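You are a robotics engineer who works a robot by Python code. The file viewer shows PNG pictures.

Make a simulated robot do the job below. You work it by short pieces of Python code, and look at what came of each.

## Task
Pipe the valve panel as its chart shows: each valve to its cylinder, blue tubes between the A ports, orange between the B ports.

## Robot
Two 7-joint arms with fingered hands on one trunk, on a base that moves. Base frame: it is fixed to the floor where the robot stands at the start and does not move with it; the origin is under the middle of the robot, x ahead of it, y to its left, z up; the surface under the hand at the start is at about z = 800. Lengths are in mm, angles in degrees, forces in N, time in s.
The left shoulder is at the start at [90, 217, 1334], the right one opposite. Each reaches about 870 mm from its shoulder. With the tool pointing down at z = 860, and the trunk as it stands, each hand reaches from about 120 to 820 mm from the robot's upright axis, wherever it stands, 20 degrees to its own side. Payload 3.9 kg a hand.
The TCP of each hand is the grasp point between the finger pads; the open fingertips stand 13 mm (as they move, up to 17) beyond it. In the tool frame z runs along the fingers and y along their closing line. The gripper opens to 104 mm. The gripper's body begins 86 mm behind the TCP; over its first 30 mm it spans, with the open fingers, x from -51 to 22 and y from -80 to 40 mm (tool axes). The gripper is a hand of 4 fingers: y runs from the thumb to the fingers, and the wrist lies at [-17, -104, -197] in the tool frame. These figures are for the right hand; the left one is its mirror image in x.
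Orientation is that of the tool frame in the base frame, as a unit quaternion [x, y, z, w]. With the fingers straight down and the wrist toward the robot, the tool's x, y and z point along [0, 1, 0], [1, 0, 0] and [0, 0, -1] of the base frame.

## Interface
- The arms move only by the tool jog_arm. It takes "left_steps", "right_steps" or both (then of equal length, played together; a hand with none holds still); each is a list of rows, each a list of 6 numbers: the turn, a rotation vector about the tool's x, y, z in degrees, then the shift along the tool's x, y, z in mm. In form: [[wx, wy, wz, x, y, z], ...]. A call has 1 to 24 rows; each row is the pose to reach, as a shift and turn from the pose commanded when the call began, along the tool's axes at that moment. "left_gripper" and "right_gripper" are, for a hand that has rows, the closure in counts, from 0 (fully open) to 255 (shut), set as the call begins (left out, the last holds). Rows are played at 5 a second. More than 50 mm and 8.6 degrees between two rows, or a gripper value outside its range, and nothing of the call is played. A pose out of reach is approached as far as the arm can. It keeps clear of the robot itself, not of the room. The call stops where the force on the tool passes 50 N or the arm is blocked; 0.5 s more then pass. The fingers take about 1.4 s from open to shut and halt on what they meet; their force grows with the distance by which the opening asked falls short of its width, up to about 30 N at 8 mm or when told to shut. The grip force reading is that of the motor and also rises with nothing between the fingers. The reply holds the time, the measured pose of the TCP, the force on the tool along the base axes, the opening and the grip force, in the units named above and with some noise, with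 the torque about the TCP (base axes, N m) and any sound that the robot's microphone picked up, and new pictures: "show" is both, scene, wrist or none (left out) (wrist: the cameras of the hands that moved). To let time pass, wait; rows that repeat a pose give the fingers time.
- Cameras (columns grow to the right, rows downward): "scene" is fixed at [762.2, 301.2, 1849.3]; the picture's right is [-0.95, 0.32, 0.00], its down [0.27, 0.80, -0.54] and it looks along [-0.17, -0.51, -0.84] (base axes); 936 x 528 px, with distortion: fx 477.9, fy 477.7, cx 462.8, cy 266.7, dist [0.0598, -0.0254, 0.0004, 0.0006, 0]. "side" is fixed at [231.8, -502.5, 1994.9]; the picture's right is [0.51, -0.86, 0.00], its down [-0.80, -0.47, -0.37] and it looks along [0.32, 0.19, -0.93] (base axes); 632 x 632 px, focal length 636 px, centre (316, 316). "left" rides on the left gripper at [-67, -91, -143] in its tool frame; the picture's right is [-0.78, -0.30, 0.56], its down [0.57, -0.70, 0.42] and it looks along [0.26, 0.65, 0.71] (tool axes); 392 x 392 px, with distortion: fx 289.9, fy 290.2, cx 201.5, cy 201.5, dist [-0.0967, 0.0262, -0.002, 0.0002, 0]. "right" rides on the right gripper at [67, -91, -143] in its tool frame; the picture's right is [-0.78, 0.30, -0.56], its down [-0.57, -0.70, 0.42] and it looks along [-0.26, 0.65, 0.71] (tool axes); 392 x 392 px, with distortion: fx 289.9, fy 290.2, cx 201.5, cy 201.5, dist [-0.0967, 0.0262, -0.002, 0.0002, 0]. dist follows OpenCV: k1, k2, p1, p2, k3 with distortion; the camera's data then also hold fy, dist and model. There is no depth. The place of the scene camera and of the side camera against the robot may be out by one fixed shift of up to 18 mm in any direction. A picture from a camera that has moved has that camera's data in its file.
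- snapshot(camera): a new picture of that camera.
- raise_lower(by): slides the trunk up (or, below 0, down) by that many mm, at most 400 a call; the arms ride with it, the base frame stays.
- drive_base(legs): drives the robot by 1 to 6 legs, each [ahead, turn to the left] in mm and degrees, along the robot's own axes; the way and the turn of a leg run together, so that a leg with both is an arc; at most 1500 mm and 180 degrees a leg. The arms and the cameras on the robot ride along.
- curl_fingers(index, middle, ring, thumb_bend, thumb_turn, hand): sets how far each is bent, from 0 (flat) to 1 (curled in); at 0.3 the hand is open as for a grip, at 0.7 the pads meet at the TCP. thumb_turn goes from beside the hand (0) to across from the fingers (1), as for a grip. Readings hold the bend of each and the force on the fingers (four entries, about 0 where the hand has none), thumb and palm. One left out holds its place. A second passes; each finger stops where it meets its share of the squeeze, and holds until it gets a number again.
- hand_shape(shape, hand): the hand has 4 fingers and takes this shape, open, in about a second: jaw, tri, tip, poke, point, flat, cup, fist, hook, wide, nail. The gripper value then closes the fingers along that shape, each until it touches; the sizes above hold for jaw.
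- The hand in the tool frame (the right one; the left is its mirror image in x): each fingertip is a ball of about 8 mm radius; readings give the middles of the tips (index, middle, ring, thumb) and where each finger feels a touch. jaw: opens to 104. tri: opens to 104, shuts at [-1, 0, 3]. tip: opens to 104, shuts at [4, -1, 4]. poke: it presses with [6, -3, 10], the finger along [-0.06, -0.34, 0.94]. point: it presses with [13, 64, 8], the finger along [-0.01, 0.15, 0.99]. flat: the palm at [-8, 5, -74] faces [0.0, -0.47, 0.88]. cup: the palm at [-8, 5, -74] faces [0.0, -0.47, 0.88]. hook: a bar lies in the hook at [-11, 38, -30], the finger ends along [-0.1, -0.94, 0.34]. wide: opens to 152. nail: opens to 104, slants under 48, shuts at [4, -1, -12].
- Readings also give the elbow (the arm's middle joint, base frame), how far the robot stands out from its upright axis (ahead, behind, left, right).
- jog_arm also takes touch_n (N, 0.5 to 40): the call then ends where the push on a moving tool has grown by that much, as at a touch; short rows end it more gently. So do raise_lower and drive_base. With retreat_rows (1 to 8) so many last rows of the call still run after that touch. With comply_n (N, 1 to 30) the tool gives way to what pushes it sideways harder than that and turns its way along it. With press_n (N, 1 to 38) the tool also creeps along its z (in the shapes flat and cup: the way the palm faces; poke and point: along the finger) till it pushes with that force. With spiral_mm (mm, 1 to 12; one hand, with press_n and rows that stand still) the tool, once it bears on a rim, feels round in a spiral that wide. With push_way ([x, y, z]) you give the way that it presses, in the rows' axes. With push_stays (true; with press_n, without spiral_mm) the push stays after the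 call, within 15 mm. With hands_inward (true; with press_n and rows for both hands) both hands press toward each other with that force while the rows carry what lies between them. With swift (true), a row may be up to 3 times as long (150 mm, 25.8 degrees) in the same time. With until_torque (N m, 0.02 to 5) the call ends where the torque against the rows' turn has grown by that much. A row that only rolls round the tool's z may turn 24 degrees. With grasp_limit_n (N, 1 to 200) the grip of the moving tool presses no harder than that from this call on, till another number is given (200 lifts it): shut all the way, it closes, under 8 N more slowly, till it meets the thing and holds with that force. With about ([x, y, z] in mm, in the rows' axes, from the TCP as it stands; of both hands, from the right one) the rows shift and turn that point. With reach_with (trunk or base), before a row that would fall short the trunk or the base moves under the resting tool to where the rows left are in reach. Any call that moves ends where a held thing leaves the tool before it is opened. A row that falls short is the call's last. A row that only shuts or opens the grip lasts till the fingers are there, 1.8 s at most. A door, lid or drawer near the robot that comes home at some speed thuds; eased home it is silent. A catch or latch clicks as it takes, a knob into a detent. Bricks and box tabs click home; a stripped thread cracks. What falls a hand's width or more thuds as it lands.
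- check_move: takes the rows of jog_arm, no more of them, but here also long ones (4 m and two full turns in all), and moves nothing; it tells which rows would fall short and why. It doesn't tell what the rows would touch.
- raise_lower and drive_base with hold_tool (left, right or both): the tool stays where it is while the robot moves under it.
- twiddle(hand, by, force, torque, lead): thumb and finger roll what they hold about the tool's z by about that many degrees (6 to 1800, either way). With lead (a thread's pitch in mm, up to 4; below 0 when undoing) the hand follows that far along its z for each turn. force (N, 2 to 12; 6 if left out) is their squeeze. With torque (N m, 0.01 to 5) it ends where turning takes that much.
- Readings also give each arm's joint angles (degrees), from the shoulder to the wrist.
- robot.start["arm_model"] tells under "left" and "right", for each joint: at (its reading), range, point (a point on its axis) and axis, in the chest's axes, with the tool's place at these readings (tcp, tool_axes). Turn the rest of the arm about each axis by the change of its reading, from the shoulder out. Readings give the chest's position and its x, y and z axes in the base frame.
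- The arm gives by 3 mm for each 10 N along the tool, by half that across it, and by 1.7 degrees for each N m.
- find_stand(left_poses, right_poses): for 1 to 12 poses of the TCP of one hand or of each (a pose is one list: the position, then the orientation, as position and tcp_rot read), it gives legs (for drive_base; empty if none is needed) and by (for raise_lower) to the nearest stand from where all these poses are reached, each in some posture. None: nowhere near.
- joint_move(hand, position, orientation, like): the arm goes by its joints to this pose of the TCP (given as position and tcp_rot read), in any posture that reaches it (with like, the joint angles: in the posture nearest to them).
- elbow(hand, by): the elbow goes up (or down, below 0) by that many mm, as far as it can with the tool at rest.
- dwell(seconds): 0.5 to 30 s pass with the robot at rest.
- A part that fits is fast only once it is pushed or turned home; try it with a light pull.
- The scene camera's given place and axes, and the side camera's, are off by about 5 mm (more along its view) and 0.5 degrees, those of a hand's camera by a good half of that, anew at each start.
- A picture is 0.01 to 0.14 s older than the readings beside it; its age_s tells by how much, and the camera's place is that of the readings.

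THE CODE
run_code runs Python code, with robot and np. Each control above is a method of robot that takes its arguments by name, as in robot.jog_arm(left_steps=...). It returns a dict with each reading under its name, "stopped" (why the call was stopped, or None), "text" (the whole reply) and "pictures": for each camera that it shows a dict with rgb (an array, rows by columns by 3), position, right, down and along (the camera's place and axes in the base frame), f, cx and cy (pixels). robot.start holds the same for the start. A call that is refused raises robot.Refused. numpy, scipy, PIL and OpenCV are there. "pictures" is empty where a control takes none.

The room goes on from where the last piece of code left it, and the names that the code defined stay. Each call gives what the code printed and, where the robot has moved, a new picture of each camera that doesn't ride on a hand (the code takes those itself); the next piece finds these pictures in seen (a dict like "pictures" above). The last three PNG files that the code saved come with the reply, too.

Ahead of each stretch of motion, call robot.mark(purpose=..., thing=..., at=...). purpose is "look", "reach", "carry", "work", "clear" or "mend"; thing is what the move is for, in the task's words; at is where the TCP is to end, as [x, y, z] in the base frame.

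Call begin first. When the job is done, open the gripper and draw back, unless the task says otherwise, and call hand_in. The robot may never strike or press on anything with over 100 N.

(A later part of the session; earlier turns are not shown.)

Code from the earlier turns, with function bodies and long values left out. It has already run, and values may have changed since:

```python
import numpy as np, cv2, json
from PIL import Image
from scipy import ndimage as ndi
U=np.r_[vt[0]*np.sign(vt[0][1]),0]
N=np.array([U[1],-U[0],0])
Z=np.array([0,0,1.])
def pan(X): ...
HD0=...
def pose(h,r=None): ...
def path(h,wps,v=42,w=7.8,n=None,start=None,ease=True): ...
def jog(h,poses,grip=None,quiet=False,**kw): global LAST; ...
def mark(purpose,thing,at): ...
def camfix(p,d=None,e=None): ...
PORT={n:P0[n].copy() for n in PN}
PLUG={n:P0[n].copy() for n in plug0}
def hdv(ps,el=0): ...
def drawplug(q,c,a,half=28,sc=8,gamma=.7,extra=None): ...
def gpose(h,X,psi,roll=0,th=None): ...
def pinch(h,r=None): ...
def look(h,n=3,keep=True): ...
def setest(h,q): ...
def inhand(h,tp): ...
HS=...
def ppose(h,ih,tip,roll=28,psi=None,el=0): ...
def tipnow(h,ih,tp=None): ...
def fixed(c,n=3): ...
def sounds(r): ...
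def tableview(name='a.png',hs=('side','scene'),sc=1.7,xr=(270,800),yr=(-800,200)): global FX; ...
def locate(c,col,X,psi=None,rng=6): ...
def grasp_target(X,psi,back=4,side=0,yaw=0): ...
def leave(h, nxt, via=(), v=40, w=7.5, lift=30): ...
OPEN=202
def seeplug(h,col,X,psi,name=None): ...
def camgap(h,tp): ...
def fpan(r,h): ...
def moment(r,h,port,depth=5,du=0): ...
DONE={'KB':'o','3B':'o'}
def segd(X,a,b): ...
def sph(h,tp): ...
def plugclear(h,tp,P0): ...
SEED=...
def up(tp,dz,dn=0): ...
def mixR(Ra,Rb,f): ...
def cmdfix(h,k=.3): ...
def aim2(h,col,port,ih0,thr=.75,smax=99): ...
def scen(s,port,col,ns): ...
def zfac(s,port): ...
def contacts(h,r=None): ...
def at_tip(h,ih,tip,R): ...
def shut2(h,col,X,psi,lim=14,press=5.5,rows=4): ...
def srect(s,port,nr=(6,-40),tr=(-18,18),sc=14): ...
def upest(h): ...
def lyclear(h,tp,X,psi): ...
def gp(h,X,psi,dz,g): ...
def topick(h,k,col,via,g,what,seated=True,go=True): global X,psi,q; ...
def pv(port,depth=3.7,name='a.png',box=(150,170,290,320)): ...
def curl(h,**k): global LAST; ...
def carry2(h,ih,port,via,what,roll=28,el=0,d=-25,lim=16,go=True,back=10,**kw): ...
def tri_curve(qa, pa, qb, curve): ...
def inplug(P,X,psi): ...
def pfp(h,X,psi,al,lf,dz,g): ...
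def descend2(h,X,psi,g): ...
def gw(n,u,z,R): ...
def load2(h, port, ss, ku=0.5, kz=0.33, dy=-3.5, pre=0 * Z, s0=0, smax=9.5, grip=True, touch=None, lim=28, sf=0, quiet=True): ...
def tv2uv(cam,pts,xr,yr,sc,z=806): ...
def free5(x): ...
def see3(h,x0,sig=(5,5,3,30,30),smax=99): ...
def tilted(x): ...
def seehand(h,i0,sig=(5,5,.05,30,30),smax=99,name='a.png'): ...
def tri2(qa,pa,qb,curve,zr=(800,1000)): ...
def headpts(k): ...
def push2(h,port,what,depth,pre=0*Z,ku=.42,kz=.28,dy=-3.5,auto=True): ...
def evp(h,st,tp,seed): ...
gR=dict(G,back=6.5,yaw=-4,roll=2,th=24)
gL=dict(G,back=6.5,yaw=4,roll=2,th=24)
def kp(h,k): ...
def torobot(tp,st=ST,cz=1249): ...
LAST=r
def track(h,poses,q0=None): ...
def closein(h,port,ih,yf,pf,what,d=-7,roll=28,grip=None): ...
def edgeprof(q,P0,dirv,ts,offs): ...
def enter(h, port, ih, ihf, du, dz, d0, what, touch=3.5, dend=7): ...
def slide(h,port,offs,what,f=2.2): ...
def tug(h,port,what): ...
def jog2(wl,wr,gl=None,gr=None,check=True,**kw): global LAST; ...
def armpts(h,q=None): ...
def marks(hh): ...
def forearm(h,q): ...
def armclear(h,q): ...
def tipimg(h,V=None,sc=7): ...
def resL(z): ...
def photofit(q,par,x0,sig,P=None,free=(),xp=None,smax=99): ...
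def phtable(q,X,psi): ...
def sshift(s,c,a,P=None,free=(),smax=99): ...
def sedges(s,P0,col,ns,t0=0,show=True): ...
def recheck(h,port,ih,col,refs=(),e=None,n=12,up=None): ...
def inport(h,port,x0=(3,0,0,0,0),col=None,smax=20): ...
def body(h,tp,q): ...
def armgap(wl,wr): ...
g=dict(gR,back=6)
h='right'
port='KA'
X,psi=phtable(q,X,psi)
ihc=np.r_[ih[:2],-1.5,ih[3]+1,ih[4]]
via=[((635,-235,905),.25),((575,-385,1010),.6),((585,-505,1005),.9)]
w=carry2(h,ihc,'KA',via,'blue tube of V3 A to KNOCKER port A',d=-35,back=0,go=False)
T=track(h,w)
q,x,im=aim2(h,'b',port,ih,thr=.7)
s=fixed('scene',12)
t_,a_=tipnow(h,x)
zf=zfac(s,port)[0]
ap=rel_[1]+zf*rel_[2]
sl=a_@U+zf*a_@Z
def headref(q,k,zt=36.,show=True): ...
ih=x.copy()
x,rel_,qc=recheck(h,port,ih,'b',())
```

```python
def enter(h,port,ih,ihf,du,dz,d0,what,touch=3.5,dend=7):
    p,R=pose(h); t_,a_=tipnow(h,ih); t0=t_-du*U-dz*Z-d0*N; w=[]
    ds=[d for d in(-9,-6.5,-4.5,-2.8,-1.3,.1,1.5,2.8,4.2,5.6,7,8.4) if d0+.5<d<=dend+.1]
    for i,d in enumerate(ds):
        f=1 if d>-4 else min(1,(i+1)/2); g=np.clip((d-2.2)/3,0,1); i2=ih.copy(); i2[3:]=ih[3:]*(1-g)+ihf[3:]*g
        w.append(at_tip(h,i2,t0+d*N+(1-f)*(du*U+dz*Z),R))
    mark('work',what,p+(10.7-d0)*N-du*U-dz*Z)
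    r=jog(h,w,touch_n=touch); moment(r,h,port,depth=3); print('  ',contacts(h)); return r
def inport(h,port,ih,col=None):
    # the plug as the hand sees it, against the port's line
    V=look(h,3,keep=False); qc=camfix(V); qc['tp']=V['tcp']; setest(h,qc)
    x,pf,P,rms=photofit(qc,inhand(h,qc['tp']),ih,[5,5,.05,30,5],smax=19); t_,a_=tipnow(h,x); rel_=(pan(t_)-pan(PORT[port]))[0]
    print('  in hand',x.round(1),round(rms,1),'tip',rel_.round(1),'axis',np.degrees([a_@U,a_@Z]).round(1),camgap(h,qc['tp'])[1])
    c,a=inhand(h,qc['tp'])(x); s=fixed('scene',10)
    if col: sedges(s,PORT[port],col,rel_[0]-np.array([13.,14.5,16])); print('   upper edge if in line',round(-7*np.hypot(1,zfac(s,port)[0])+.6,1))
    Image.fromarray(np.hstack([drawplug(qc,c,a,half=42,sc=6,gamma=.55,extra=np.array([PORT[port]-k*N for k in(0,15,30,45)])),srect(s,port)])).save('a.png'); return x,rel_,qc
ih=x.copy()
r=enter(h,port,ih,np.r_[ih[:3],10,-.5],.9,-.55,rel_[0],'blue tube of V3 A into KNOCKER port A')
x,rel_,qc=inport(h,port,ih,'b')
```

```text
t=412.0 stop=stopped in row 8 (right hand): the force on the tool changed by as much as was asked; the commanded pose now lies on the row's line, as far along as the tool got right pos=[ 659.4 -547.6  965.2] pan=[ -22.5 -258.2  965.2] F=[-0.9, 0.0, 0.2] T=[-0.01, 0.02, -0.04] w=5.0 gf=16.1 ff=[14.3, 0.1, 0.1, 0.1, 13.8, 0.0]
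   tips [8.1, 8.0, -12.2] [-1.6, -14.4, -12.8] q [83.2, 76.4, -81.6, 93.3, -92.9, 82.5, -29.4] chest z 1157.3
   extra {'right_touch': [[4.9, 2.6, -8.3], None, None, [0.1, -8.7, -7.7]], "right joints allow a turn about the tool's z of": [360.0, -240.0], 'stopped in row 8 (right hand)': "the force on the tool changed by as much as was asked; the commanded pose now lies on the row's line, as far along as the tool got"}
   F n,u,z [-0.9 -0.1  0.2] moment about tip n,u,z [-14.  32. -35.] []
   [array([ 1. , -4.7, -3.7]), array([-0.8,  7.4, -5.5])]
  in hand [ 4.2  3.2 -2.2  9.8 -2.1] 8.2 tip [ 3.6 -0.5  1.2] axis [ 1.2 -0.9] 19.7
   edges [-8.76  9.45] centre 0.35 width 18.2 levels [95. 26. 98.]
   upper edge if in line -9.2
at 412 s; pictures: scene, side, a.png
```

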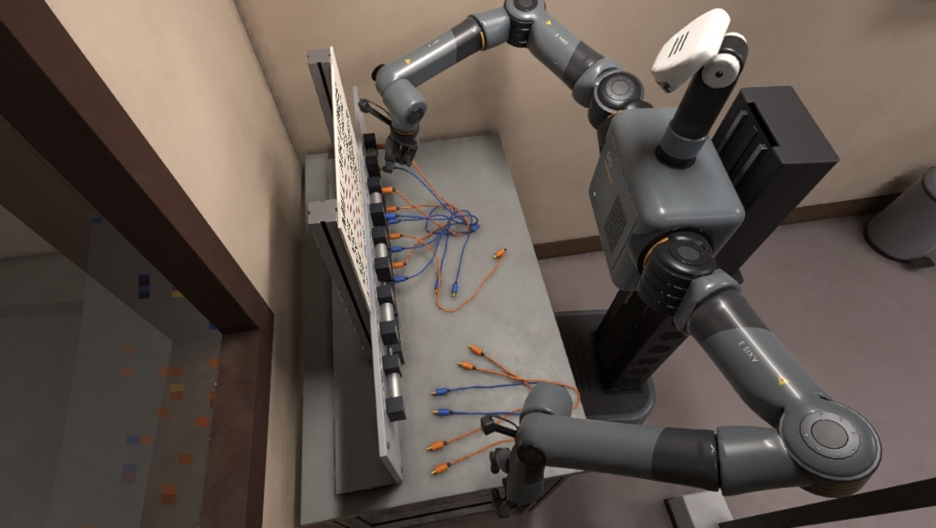

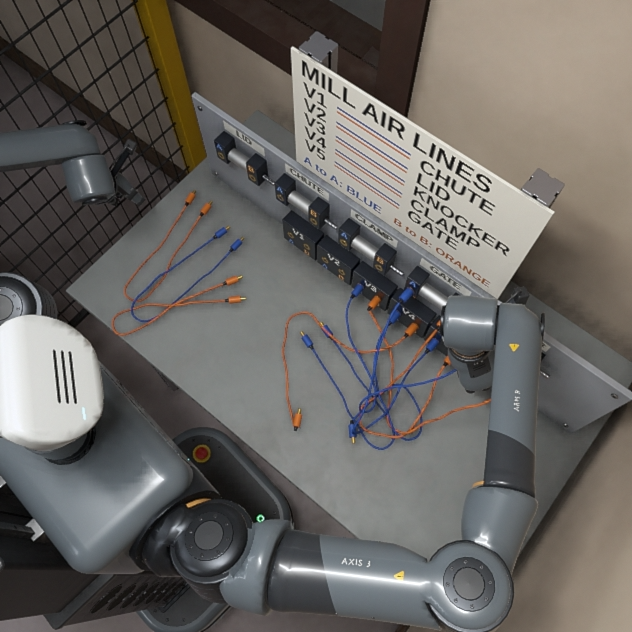

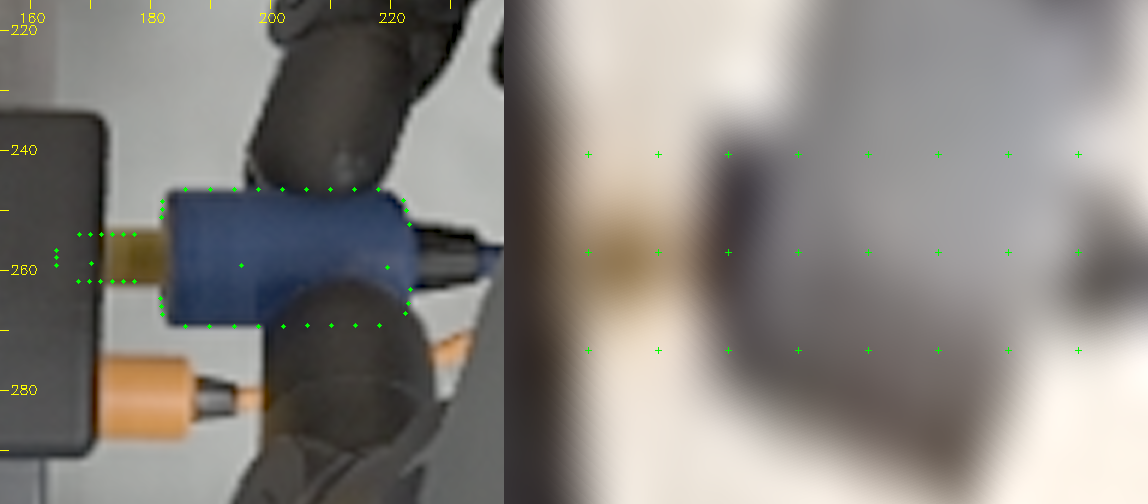

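```python
def tug(h,port,what):
    p,R=pose(h); F=fpan(LAST,h); d=(-F[0]+4.5)/1.7
    lat=.3*(F[1]*U+F[2]*Z)
    mark('work','light pull on '+what,p-2*N)
    r=jog(h,[(p-f*d*N+f*lat,R) for f in (.45,.8,1,1)],quiet=True); F=fpan(r,h); print('  pull',F,sounds(r),contacts(h)); return F
r=push2(h,port,'blue tube of V3 A into KNOCKER port A',3.5,pre=.4*Z,ku=.4,kz=.24,dy=-3.5)
if 'heard: snap' in sounds(r):
    F=tug(h,port,'blue tube in KNOCKER port A'); DONE['KA']='b'
qc=pv(port,10.7); tableview('b.png',sc=2.4,xr=(370,730),yr=(-560,180))
```

```text
t 413.7 None [ -18.5 -258.2  967.1] [26.0, 0.1, 0.1, 0.0, 23.1, 0.0] 3.0
   F n,u,z [-6.6 -0.9 -1.7] moment about tip n,u,z [ -1. -46.  -7.] []
   [array([ 0.4, -5.9, -4.9]), array([-0.3,  6.8, -5.3])] 24.7
  t 415.5 None [ -13.  -257.8  966.6] [29.3, 0.0, 0.0, 0.1, 24.9, 0.0] 2.8
   F n,u,z [-15.1  -3.2  -1.9] moment about tip n,u,z [27. 43. 11.] ['heard: snap']
   [array([ 0.5, -5.5, -4.2]), array([-1.7,  5.9, -5.7])] 28.8
  pull [ 3.6 -0.2 -0.7] [] [array([ 0.7, -6.9, -3.3]), array([-0.6,  6.8, -5.4])]
at 417 s; pictures: scene, side, a.png, b.png
```

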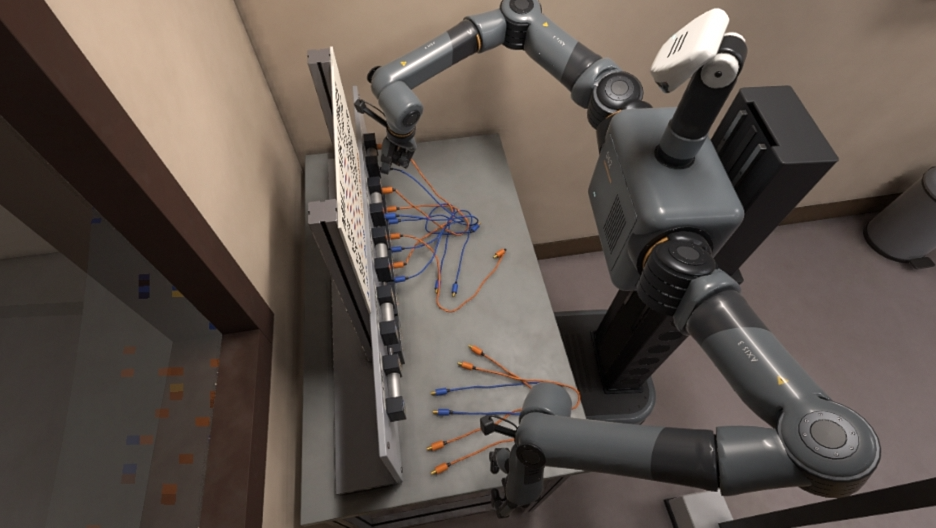

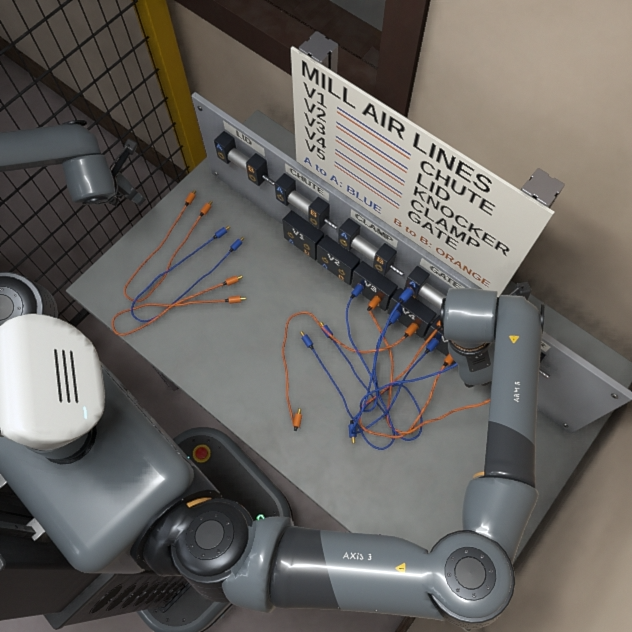

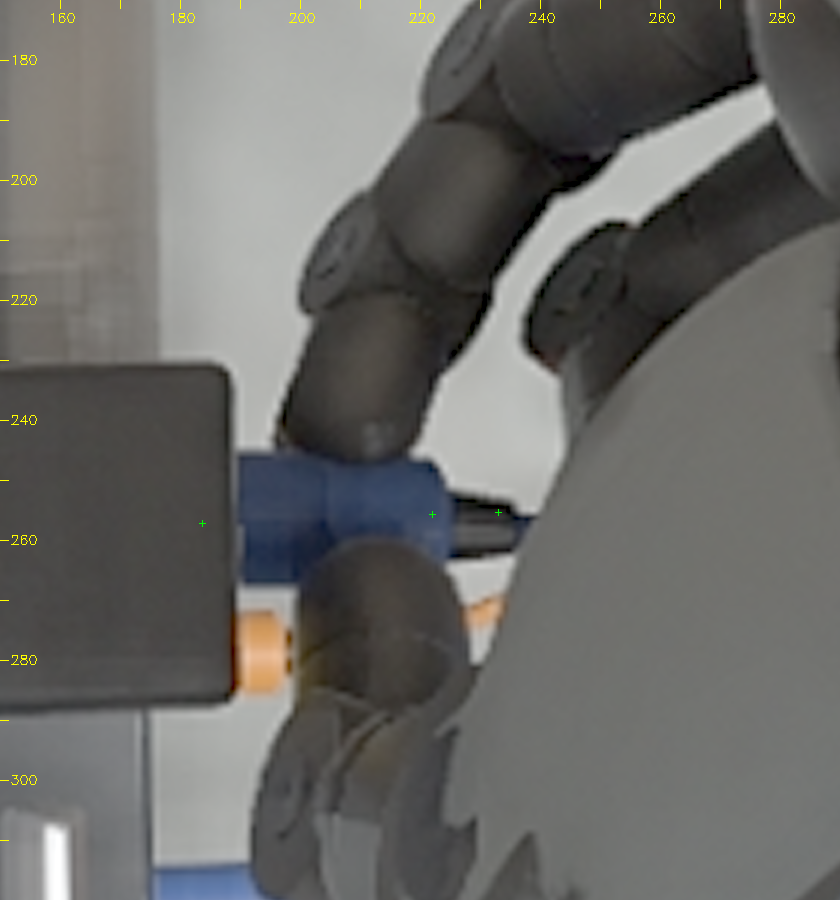

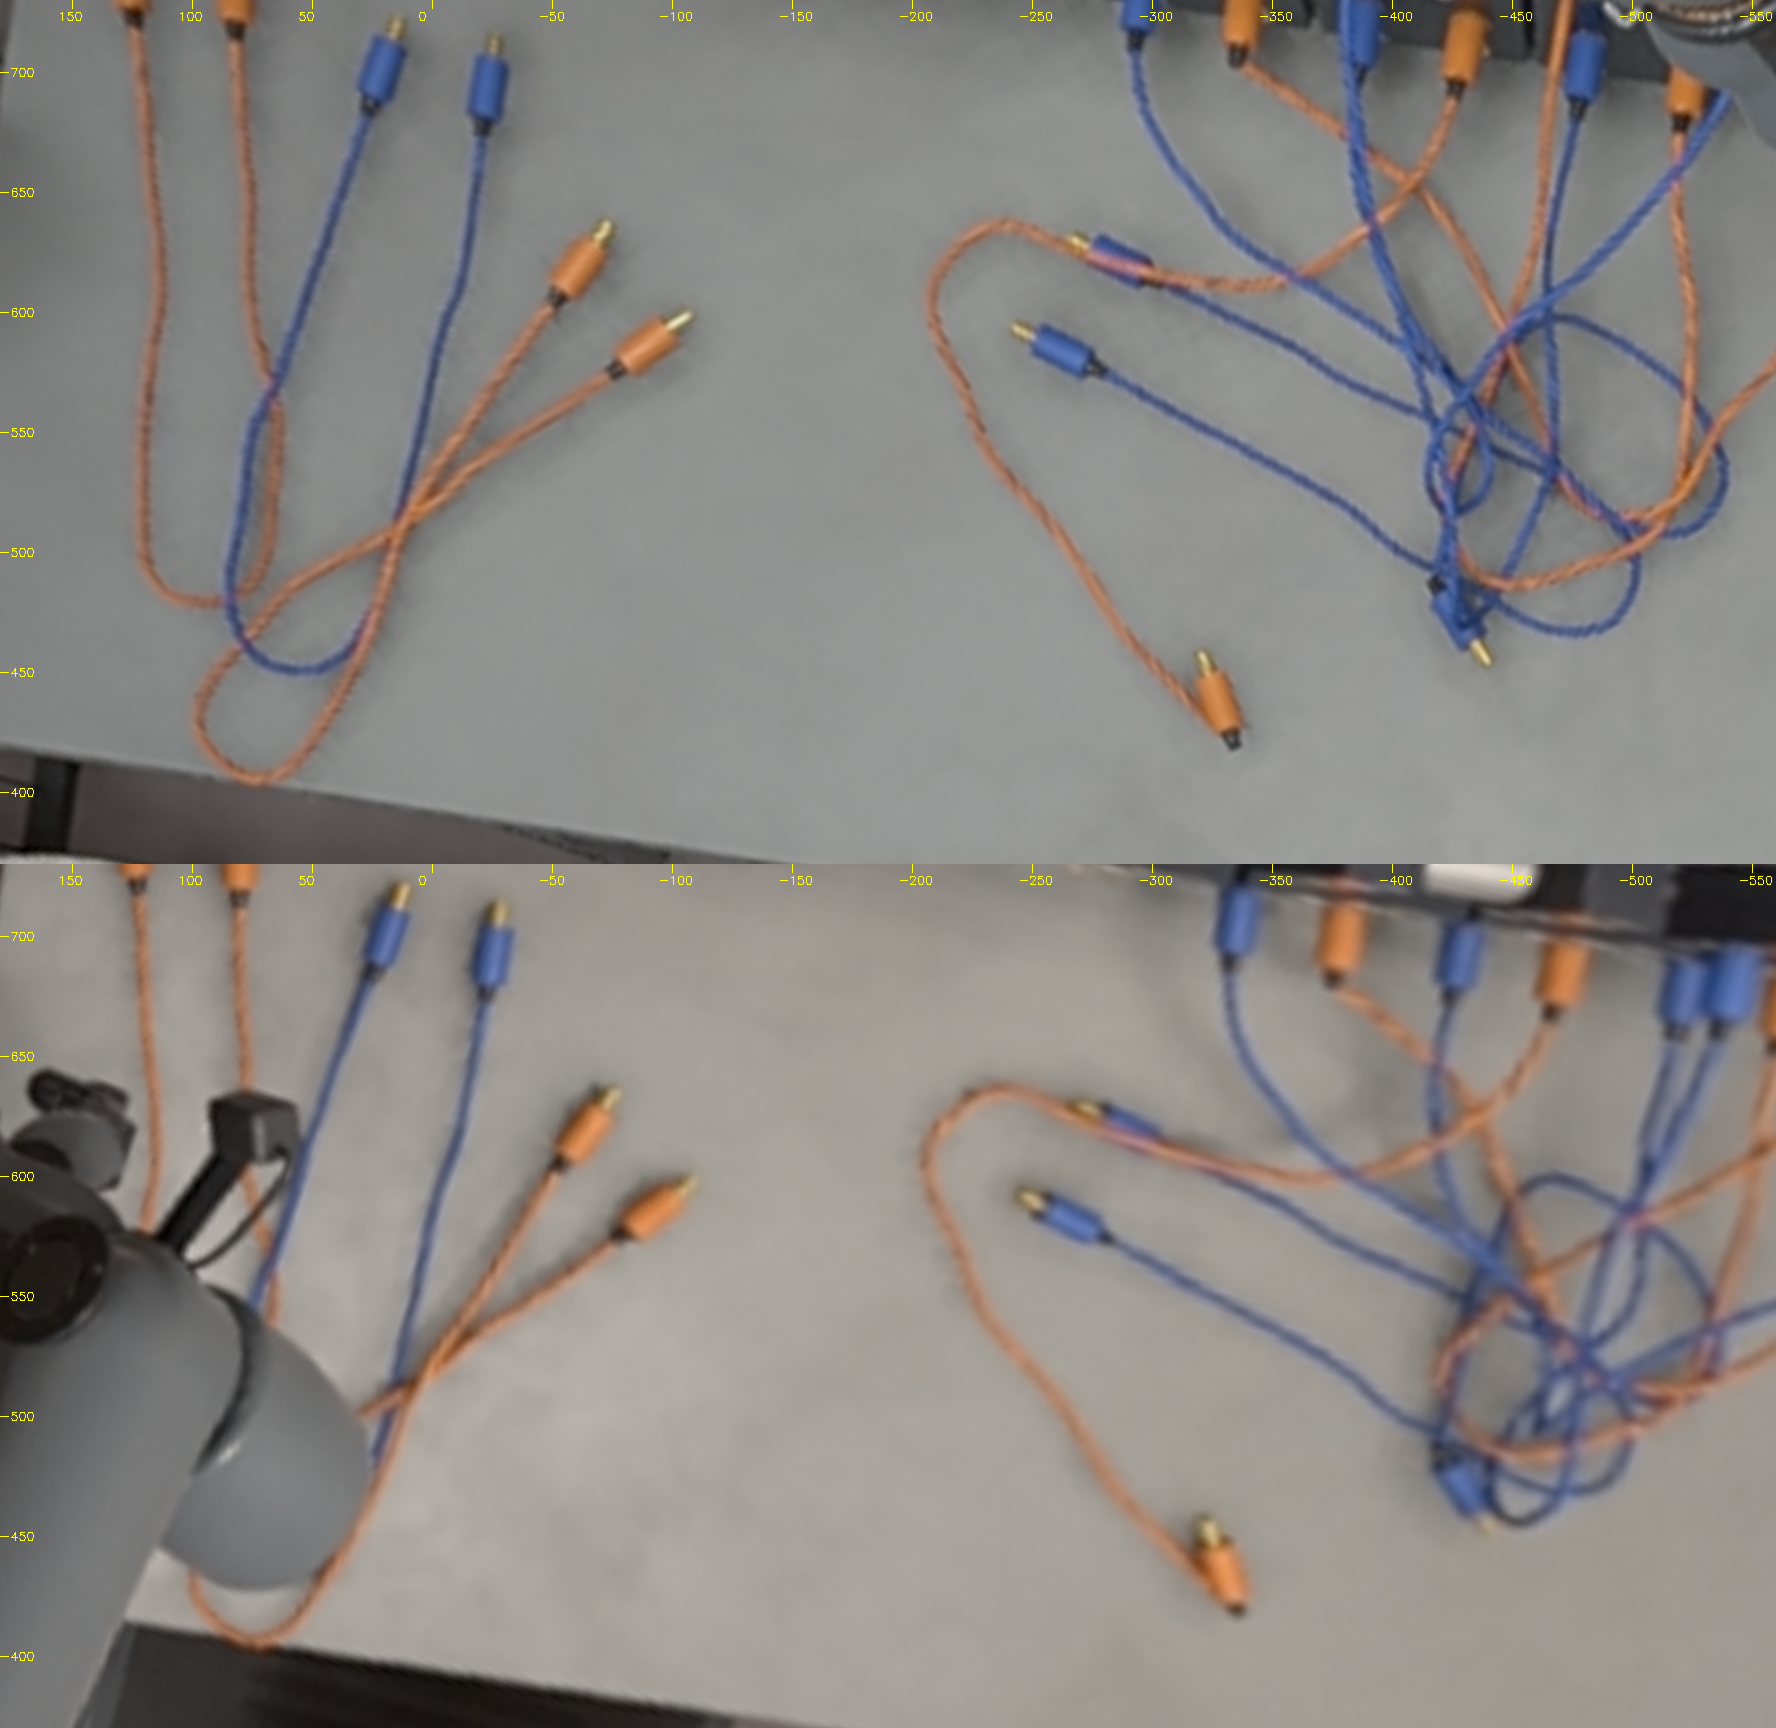

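```python
st=(154,-151,-14.7,1157)
def tubeclear(h,tp,P0):
    X,rad=sph(h,tp); return round(float((segd(X,P0-31*N,P0-50*N)-2-rad).min()),1)
for roll in (12,16,20,24,28,34):
    row=[]
    for yw in (4,8,12,16):
        tp=ppose('right',np.array([6,2.8,-3,yw,-3]),PORT['1A']+11.5*N,roll); row.append((plugclear('right',tp,PORT['1B']),tubeclear('right',tp,PORT['1B'])))
    tp=ppose('right',np.array([6,2.8,-3,10,-3]),PORT['1A']+11.5*N,roll); m,Q=evp('right',st,[tp],SEED['right',1])
    print(roll,[(float(a[0]),a[1],b) for a,b in row],[float(v) for v in camgap('right',tp)[1::2] if not isinstance(v,str)],camgap('right',tp)[3],m.round(),armclear('right',Q[0]))
print(HS[:12].round(1))
```

```text
12 [(-4.9, 1, -0.9), (-3.8, 1, -1.1), (-2.6, 1, -0.5), (-1.3, 1, 0.7)] [20.1, 1020.0] 1020.0 [1.] (22, 'plate')
16 [(-4.9, 1, -0.9), (-3.9, 1, -1.2), (-2.8, 1, -0.7), (-1.5, 1, 0.5)] [20.1, 1023.0] 1023.0 [9.] (20, 'plate')
20 [(-4.2, 1, -0.3), (-3.3, 1, -0.6), (-2.3, 1, -0.2), (-1.1, 1, 0.9)] [20.1, 1025.0] 1025.0 [15.] (19, 'plate')
24 [(-3.0, 1, 0.0), (-2.1, 1, -0.6), (-1.3, 1, -1.0), (-0.3, 1, -0.9)] [20.1, 1027.0] 1027.0 [20.] (18, 'plate')
28 [(-1.8, 2, -1.8), (-0.7, 2, -2.8), (0.2, 1, -3.5), (1.0, 1, -3.7)] [20.1, 1027.0] 1027.0 [24.] (18, 'plate')
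34 [(-2.7, 2, -2.9), (-1.8, 2, -4.5), (-0.3, 2, -6.1), (1.7, 2, -7.3)] [20.1, 1026.0] 1026.0 [29.] (17, 'plate')
[[  8.5  17.  -11.5   8. ]
 [  9.   29.  -19.    9. ]
 [ 10.   40.  -42.   10. ]
 [ 11.   25.  -82.   13. ]
 [  1.  -20.  -12.8   8. ]
 [  0.  -44.  -27.   11. ]
 [  0.  -52.  -58.   14. ]
 [  0.  -45.  -90.   22. ]
 [-11.   28.  -32.    9. ]
 [-11.    2.  -31.    9. ]
 [-32.   26.  -36.    9. ]
 [-31.    0.  -37.    9. ]]
at 417 s; pictures: none, as the robot has not moved
```

```python
h='left'; port='2B'
PLUG['O2b'],HD0['O2b']=locate('side','o',PLUG['O2b'],HD0['O2b'])
g=dict(gL,yaw=4,roll=6,side=-1.2)
tg=gp(h,PLUG['O2b'],HD0['O2b'],14,g); p,R=pose(h)
wl=path(h,[(np.array([600,10,870.]),mixR(R,tg[1],.7)),up(tg,28),tg],v=40)
tR=gpose('right',np.array([470,-560,965.]),-55,10,24)
wr=leave('right',[tR],via=[(np.array([560,-555,1020.]),mixR(pose('right')[1],tR[1],.3))])
print(len(wl),len(wr)); armgap(wl,wr); print(lyclear(h,gp(h,PLUG['O2b'],HD0['O2b'],1.5,g),PLUG['O2a'],HD0['O2a']))
cmdfix('right'); mark('reach','orange tube for V2 B',gp(h,PLUG['O2b'],HD0['O2b'],0,g)[0])
r=jog2(wl,wr,gl=OPEN,gr=OPEN)
q,X,psi=seeplug(h,'o',PLUG['O2b'],HD0['O2b']); X,psi=phtable(q,X,psi); print('pinch off',(pinch(h)-grasp_target(X,psi,g['back'],g['side'])[0]).round(1))
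Image.fromarray(np.hstack([drawplug(q,X,hdv(psi),half=45,sc=6,gamma=.55),cv2.resize(q['rgb'],(540,540))])).save('a.png')
```

```text
plug [584.7  -90.55 -51.65] pan [-166.  182.] [45]
10 12
arm gap [546, 518, 492, 467, 432, 396, 354, 311, 297, 285, 269, 262]
  left room (137, 'fence') margin 2.0 err 2.0 | right room (44, 'wall') margin 11.0 err 0.0
(-2.5, 1)
check every row is in reach ('table', (np.float64(11.2), 9, 0), 'panel', (np.float64(141.5), 0, 18)) ('table', (np.float64(152.5), 11, 0), 'panel', (np.float64(-2.5), 0, 5))
t=419.4 stop=None left pos=[578.3 -87.5 808.8] pan=[-172.8  184.2  808.8] F=[-0.1, 0.3, 0.9] T=[0.0, 0.02, 0.02] w=23.1 gf=0.0 ff=[0.1, 0.1, 0.0, 0.0, 0.1, 0.1]
   tips [-8.6, 18.3, -11.9] [-0.9, -20.2, -13.0] q [87.3, 62.5, -110.9, 133.3, -134.3, 81.6, -1.2] chest z 1157.5
   extra {"left joints allow a turn about the tool's z of": [40.0, -310.0], "right joints allow a turn about the tool's z of": [180.0, -70.0]}
t=419.4 stop=None right pos=[ 471.5 -557.5  951.2] pan=[-206.7 -296.5  951.2] F=[0.5, 0.8, 0.0] T=[0.0, 0.03, -0.02] w=22.6 gf=0.0 ff=[0.0, 0.0, 0.0, 0.0, 0.2, 0.0]
   tips [9.2, 18.5, -12.5] [0.1, -20.3, -14.1] q [82.7, 87.4, -85.6, 121.0, -94.3, 104.1, 20.6] chest z 1157.5
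   extra {"left joints allow a turn about the tool's z of": [40.0, -310.0], "right joints allow a turn about the tool's z of": [180.0, -70.0]}
  no rings
  plug [583.72 -91.67 -53.36] pan [-167.  181.] [30]
  photo [583.85 -92.19 -52.33] 1.2
pinch off [-0.4  0.9 13.6]
at 419 s; pictures: scene, side, a.png
```

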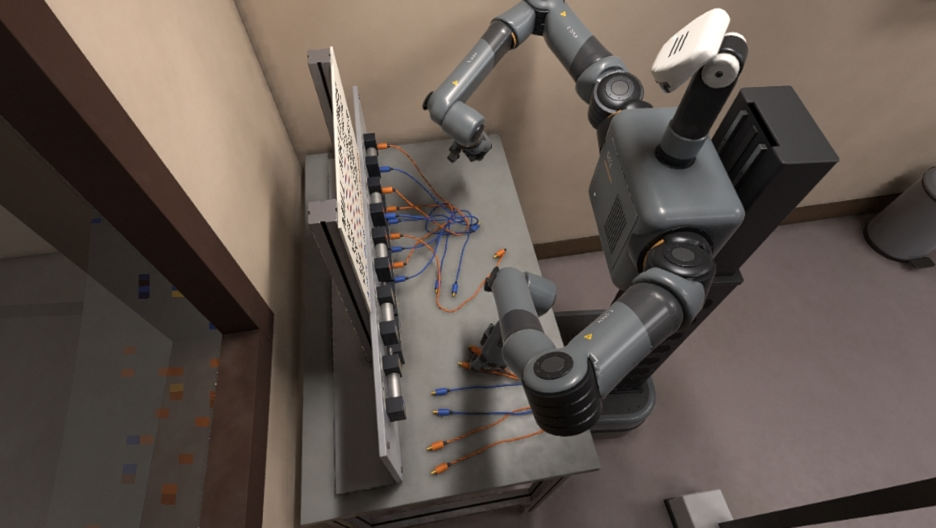

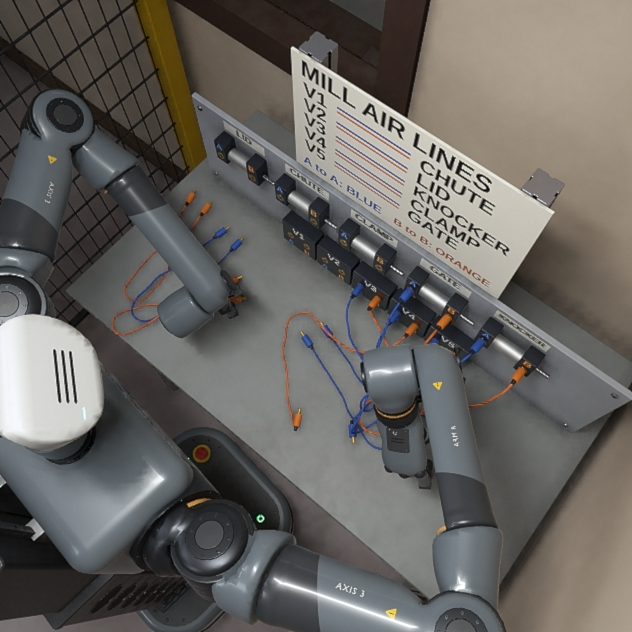

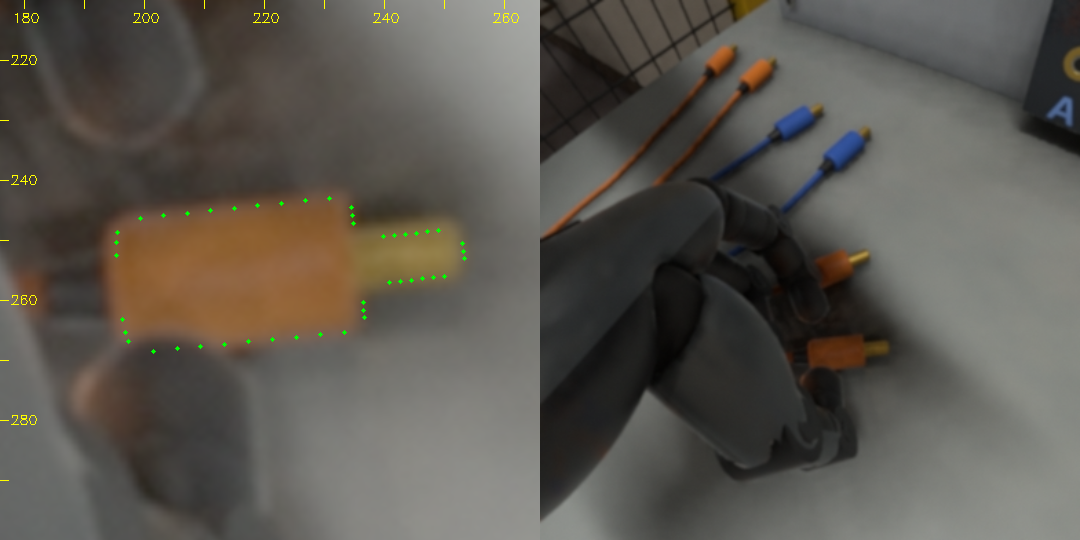

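```python
r=descend2(h,X,psi,g)
q,ih,im=shut2(h,'o',X,psi,lim=16)
x,pf,P,rms=photofit(q,inhand(h,q['tp']),ih,[5,5,.05,30,3]); print(x.round(2),rms)
Image.fromarray(np.hstack([im,cv2.resize(q['rgb'],(540,540))])).save('a.png')
ihc=np.r_[x[:2],-2,x[3]-1,x[4]]; via=[((625,-185,858),.6)]
w=carry2(h,ihc,port,via,'orange tube to V2 port B',d=-30,back=0,go=False,v=32,w=7)
T=track(h,w); print([armclear(h,t[5:])[0] for t in T],[float(camgap(h,a)[1].round()) for a in w],[float(camgap(h,a)[3]) for a in w],T[:,3].round())
```

```text
t=420.3 stop=stopped in row 2 (left hand): the force on the tool changed by as much as was asked; the commanded pose now lies on the row's line, as far along as the tool got left pos=[579.4 -87.7 807.3] pan=[-171.6  184.2  807.3] F=[-0.8, 0.8, 0.0] T=[-0.02, 0.02, 0.0] w=23.0 gf=0.1 ff=[0.1, 0.0, 0.0, 0.0, 0.1, 0.0]
   tips [-8.9, 16.4, -11.8] [-0.9, -20.2, -13.0] q [87.1, 62.6, -111.1, 133.5, -135.5, 81.1, -1.3] chest z 1157.4
   extra {"left joints allow a turn about the tool's z of": [40.0, -310.0], 'stopped in row 2 (left hand)': "the force on the tool changed by as much as was asked; the commanded pose now lies on the row's line, as far along as the tool got"}
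   pinch height 12.1 off [0.2 0.5] None
t=422.1 stop=None left pos=[579.4 -89.  806.9] pan=[-171.4  182.9  806.9] F=[0.6, -0.9, 2.9] T=[0.01, 0.0, 0.04] w=0.0 gf=5.0 ff=[0.0, 0.1, 0.0, 0.1, 0.0, 0.1]
   tips [-6.2, 1.2, -13.8] [-0.1, -9.9, -14.6] q [86.9, 62.4, -111.1, 133.3, -135.7, 81.1, -1.2] chest z 1157.5
   extra {'left_mean force': [0.01, -0.24, 2.75], 'right_mean force': [-0.1, -0.19, -0.14], "left joints allow a turn about the tool's z of": [40.0, -310.0]}
  plug [582.57 -93.16 -59.04] pan [-168.  179.] [21]
  gripped [  5.85   0.24 -10.97 -10.44  -0.56] None
[  5.83   0.25 -10.97  -8.49  -2.04] 1.2517314846424672
11
check: every row is in reach
left fingertips at the last pose, as now bent (base frame): [[670.0, -244.0, 856.0], [641.0, -241.0, 884.0], [622.0, -249.0, 888.0], [666.0, -256.0, 860.0]] ('table', (np.float64(12.2), 0, 0), 'panel', (np.float64(28.4), 10, 18))
[191, 193, 184, 167, 149, 131, 112, 92, 70, 52, 42] [-184.0, -184.0, -172.0, -151.0, -130.0, -109.0, -88.0, -67.0, -44.0, -27.0, -18.0] [978.0, 987.0, 998.0, 1014.0, 1027.0, 1035.0, 1039.0, 1039.0, 1036.0, 1031.0, 1027.0] [10.  9. 11. 15. 19. 25. 30. 31. 32. 32. 33.]
at 422 s; pictures: scene, side, a.png
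```

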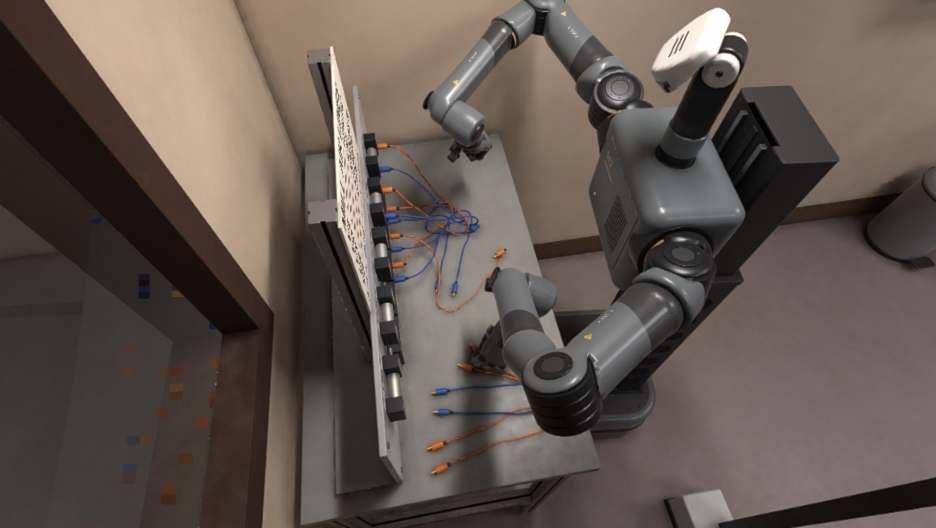

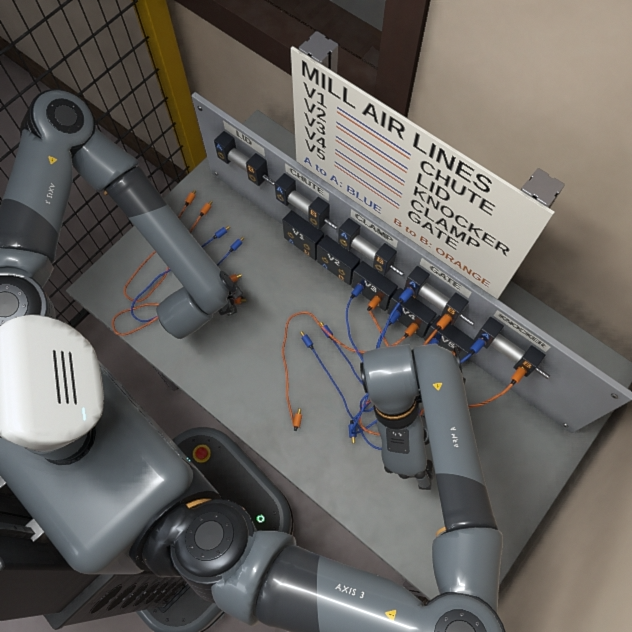

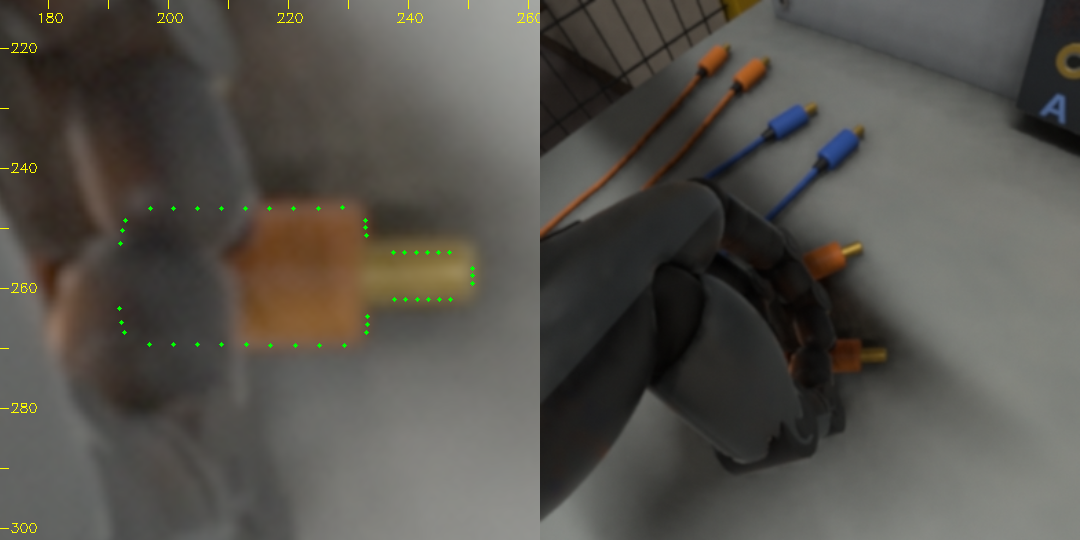

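```python
import inspect
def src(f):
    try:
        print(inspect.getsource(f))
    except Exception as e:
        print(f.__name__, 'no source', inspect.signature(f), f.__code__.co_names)
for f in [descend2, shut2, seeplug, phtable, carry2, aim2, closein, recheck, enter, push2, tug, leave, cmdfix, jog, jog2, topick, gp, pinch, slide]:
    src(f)
print(h, port, g, gL, gR, OPEN)
print(pose('left'), pose('right'))
```

```text
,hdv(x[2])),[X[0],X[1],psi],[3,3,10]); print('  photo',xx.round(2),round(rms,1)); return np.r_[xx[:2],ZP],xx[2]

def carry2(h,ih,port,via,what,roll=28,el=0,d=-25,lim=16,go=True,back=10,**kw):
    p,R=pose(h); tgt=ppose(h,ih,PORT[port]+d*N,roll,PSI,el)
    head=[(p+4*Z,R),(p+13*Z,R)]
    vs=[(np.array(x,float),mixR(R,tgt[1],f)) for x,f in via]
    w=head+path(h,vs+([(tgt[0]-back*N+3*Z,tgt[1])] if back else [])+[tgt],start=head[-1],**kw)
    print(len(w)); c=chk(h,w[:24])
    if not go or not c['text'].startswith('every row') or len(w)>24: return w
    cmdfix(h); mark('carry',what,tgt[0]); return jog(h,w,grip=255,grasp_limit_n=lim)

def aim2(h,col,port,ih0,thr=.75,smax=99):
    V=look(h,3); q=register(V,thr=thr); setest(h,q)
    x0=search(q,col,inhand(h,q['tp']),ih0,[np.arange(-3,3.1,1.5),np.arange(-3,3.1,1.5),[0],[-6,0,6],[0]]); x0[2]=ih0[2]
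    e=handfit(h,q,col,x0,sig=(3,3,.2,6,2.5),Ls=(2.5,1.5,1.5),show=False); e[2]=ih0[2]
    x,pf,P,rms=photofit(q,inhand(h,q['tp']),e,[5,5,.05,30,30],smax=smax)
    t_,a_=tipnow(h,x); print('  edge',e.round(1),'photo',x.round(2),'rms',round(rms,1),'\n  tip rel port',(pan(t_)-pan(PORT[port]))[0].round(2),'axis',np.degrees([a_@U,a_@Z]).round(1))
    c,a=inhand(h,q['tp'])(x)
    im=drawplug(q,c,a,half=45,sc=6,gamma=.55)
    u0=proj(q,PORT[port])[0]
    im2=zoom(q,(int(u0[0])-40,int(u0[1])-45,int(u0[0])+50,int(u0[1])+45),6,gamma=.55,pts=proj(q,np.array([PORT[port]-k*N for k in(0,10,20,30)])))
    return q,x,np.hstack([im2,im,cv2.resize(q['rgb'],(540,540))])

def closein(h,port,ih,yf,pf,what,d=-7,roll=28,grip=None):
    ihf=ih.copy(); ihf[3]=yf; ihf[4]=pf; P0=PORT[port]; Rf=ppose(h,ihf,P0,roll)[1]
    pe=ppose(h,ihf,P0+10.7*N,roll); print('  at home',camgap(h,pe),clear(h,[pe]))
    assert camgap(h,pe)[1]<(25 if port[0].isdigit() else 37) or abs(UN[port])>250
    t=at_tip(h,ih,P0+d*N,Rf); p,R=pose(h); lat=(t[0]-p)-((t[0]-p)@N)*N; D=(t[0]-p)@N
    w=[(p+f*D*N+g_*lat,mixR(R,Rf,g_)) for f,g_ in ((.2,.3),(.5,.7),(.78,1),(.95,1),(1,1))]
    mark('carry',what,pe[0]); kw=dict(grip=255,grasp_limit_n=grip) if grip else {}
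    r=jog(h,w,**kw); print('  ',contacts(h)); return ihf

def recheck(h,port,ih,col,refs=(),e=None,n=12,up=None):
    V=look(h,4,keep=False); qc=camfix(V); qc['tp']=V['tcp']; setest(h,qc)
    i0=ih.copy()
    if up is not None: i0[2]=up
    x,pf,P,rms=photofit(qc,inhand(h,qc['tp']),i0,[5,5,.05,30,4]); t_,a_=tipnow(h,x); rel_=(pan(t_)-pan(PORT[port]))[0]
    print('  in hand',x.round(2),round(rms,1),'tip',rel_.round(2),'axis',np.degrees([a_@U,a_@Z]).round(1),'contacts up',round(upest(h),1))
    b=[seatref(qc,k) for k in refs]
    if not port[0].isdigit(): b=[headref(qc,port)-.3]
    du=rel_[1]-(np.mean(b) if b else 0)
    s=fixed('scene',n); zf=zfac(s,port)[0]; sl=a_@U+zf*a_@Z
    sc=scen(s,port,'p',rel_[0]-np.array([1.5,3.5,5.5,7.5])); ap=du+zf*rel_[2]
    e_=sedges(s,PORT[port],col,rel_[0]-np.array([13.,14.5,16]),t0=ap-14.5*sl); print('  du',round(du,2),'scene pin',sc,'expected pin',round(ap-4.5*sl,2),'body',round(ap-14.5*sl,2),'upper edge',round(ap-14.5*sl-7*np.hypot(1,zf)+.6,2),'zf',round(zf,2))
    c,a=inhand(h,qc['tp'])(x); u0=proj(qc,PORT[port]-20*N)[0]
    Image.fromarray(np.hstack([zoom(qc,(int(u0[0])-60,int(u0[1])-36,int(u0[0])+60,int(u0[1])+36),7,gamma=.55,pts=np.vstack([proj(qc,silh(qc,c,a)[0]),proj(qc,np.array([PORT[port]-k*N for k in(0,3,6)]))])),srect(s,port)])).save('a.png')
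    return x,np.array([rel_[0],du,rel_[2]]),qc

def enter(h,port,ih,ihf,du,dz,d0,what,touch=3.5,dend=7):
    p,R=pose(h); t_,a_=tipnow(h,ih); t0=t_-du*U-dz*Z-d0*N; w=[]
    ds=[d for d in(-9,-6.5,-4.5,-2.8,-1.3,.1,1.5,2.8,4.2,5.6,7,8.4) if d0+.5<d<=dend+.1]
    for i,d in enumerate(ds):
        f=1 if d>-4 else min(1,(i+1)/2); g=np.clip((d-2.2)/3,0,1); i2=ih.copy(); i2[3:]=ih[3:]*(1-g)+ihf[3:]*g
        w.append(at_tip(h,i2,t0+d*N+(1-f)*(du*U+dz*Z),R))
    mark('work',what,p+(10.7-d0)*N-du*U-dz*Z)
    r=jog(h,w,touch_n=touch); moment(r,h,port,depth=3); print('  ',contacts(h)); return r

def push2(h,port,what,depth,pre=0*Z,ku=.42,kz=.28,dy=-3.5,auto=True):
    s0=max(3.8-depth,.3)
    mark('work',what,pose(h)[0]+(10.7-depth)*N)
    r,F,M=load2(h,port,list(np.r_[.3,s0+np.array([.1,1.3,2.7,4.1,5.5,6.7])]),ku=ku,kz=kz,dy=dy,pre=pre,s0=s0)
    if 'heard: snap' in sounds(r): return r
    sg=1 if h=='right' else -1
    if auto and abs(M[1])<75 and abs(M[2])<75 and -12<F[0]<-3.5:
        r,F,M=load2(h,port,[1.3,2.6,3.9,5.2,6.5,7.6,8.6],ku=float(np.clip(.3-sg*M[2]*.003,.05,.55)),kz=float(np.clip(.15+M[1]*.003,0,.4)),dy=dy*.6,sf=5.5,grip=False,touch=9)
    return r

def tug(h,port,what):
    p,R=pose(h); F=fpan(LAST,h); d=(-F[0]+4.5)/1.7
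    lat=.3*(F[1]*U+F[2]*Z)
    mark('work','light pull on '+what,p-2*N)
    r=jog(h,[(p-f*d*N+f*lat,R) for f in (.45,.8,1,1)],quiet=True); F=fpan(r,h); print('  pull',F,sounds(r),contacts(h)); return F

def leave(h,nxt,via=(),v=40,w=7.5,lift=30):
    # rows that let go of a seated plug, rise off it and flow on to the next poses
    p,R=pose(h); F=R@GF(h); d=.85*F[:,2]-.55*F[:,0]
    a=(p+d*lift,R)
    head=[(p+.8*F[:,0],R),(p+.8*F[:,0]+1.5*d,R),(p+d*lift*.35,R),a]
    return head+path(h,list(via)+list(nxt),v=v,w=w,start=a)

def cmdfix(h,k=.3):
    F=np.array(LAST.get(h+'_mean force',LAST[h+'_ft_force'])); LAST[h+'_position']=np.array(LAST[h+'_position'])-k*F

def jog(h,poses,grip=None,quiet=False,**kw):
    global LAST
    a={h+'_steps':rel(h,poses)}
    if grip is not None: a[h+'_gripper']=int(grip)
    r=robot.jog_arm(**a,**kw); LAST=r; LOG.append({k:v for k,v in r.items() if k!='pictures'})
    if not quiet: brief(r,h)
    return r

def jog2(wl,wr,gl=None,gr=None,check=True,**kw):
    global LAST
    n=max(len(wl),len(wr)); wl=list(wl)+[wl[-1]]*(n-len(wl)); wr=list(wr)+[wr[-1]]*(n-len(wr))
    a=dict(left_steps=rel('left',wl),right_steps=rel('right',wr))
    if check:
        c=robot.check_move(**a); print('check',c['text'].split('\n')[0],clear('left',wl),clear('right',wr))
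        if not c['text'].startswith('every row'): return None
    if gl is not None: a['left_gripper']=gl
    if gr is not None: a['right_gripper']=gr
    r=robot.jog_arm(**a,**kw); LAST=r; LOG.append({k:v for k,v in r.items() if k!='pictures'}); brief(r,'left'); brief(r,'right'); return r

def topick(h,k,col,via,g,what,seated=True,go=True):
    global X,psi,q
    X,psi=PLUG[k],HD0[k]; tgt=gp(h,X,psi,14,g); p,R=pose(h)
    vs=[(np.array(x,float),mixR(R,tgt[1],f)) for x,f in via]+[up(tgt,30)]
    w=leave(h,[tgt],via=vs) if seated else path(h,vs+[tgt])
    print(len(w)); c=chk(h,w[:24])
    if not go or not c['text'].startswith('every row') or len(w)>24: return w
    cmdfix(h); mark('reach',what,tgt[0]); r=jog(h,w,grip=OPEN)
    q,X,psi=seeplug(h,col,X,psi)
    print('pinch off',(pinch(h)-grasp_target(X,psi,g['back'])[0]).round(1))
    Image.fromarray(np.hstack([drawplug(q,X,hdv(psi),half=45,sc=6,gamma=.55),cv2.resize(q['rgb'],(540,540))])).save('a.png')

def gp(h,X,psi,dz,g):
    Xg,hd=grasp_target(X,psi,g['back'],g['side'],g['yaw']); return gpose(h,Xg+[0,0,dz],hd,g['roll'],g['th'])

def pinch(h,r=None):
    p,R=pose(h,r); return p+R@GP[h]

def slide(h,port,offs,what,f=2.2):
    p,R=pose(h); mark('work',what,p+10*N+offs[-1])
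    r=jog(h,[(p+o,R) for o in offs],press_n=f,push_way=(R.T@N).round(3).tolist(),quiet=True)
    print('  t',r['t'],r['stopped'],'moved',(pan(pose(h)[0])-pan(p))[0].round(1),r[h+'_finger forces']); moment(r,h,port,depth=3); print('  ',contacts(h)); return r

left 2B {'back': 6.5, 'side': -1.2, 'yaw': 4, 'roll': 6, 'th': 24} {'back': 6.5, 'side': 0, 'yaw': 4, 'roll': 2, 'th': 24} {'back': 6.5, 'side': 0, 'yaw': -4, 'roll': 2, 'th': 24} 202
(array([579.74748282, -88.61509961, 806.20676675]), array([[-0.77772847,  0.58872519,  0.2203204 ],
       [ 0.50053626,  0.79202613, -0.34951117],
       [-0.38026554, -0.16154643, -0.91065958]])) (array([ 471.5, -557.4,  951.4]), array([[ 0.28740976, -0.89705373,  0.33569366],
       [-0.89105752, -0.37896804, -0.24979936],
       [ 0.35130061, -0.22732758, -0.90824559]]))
at 422 s; pictures: none, as the robot has not moved
```

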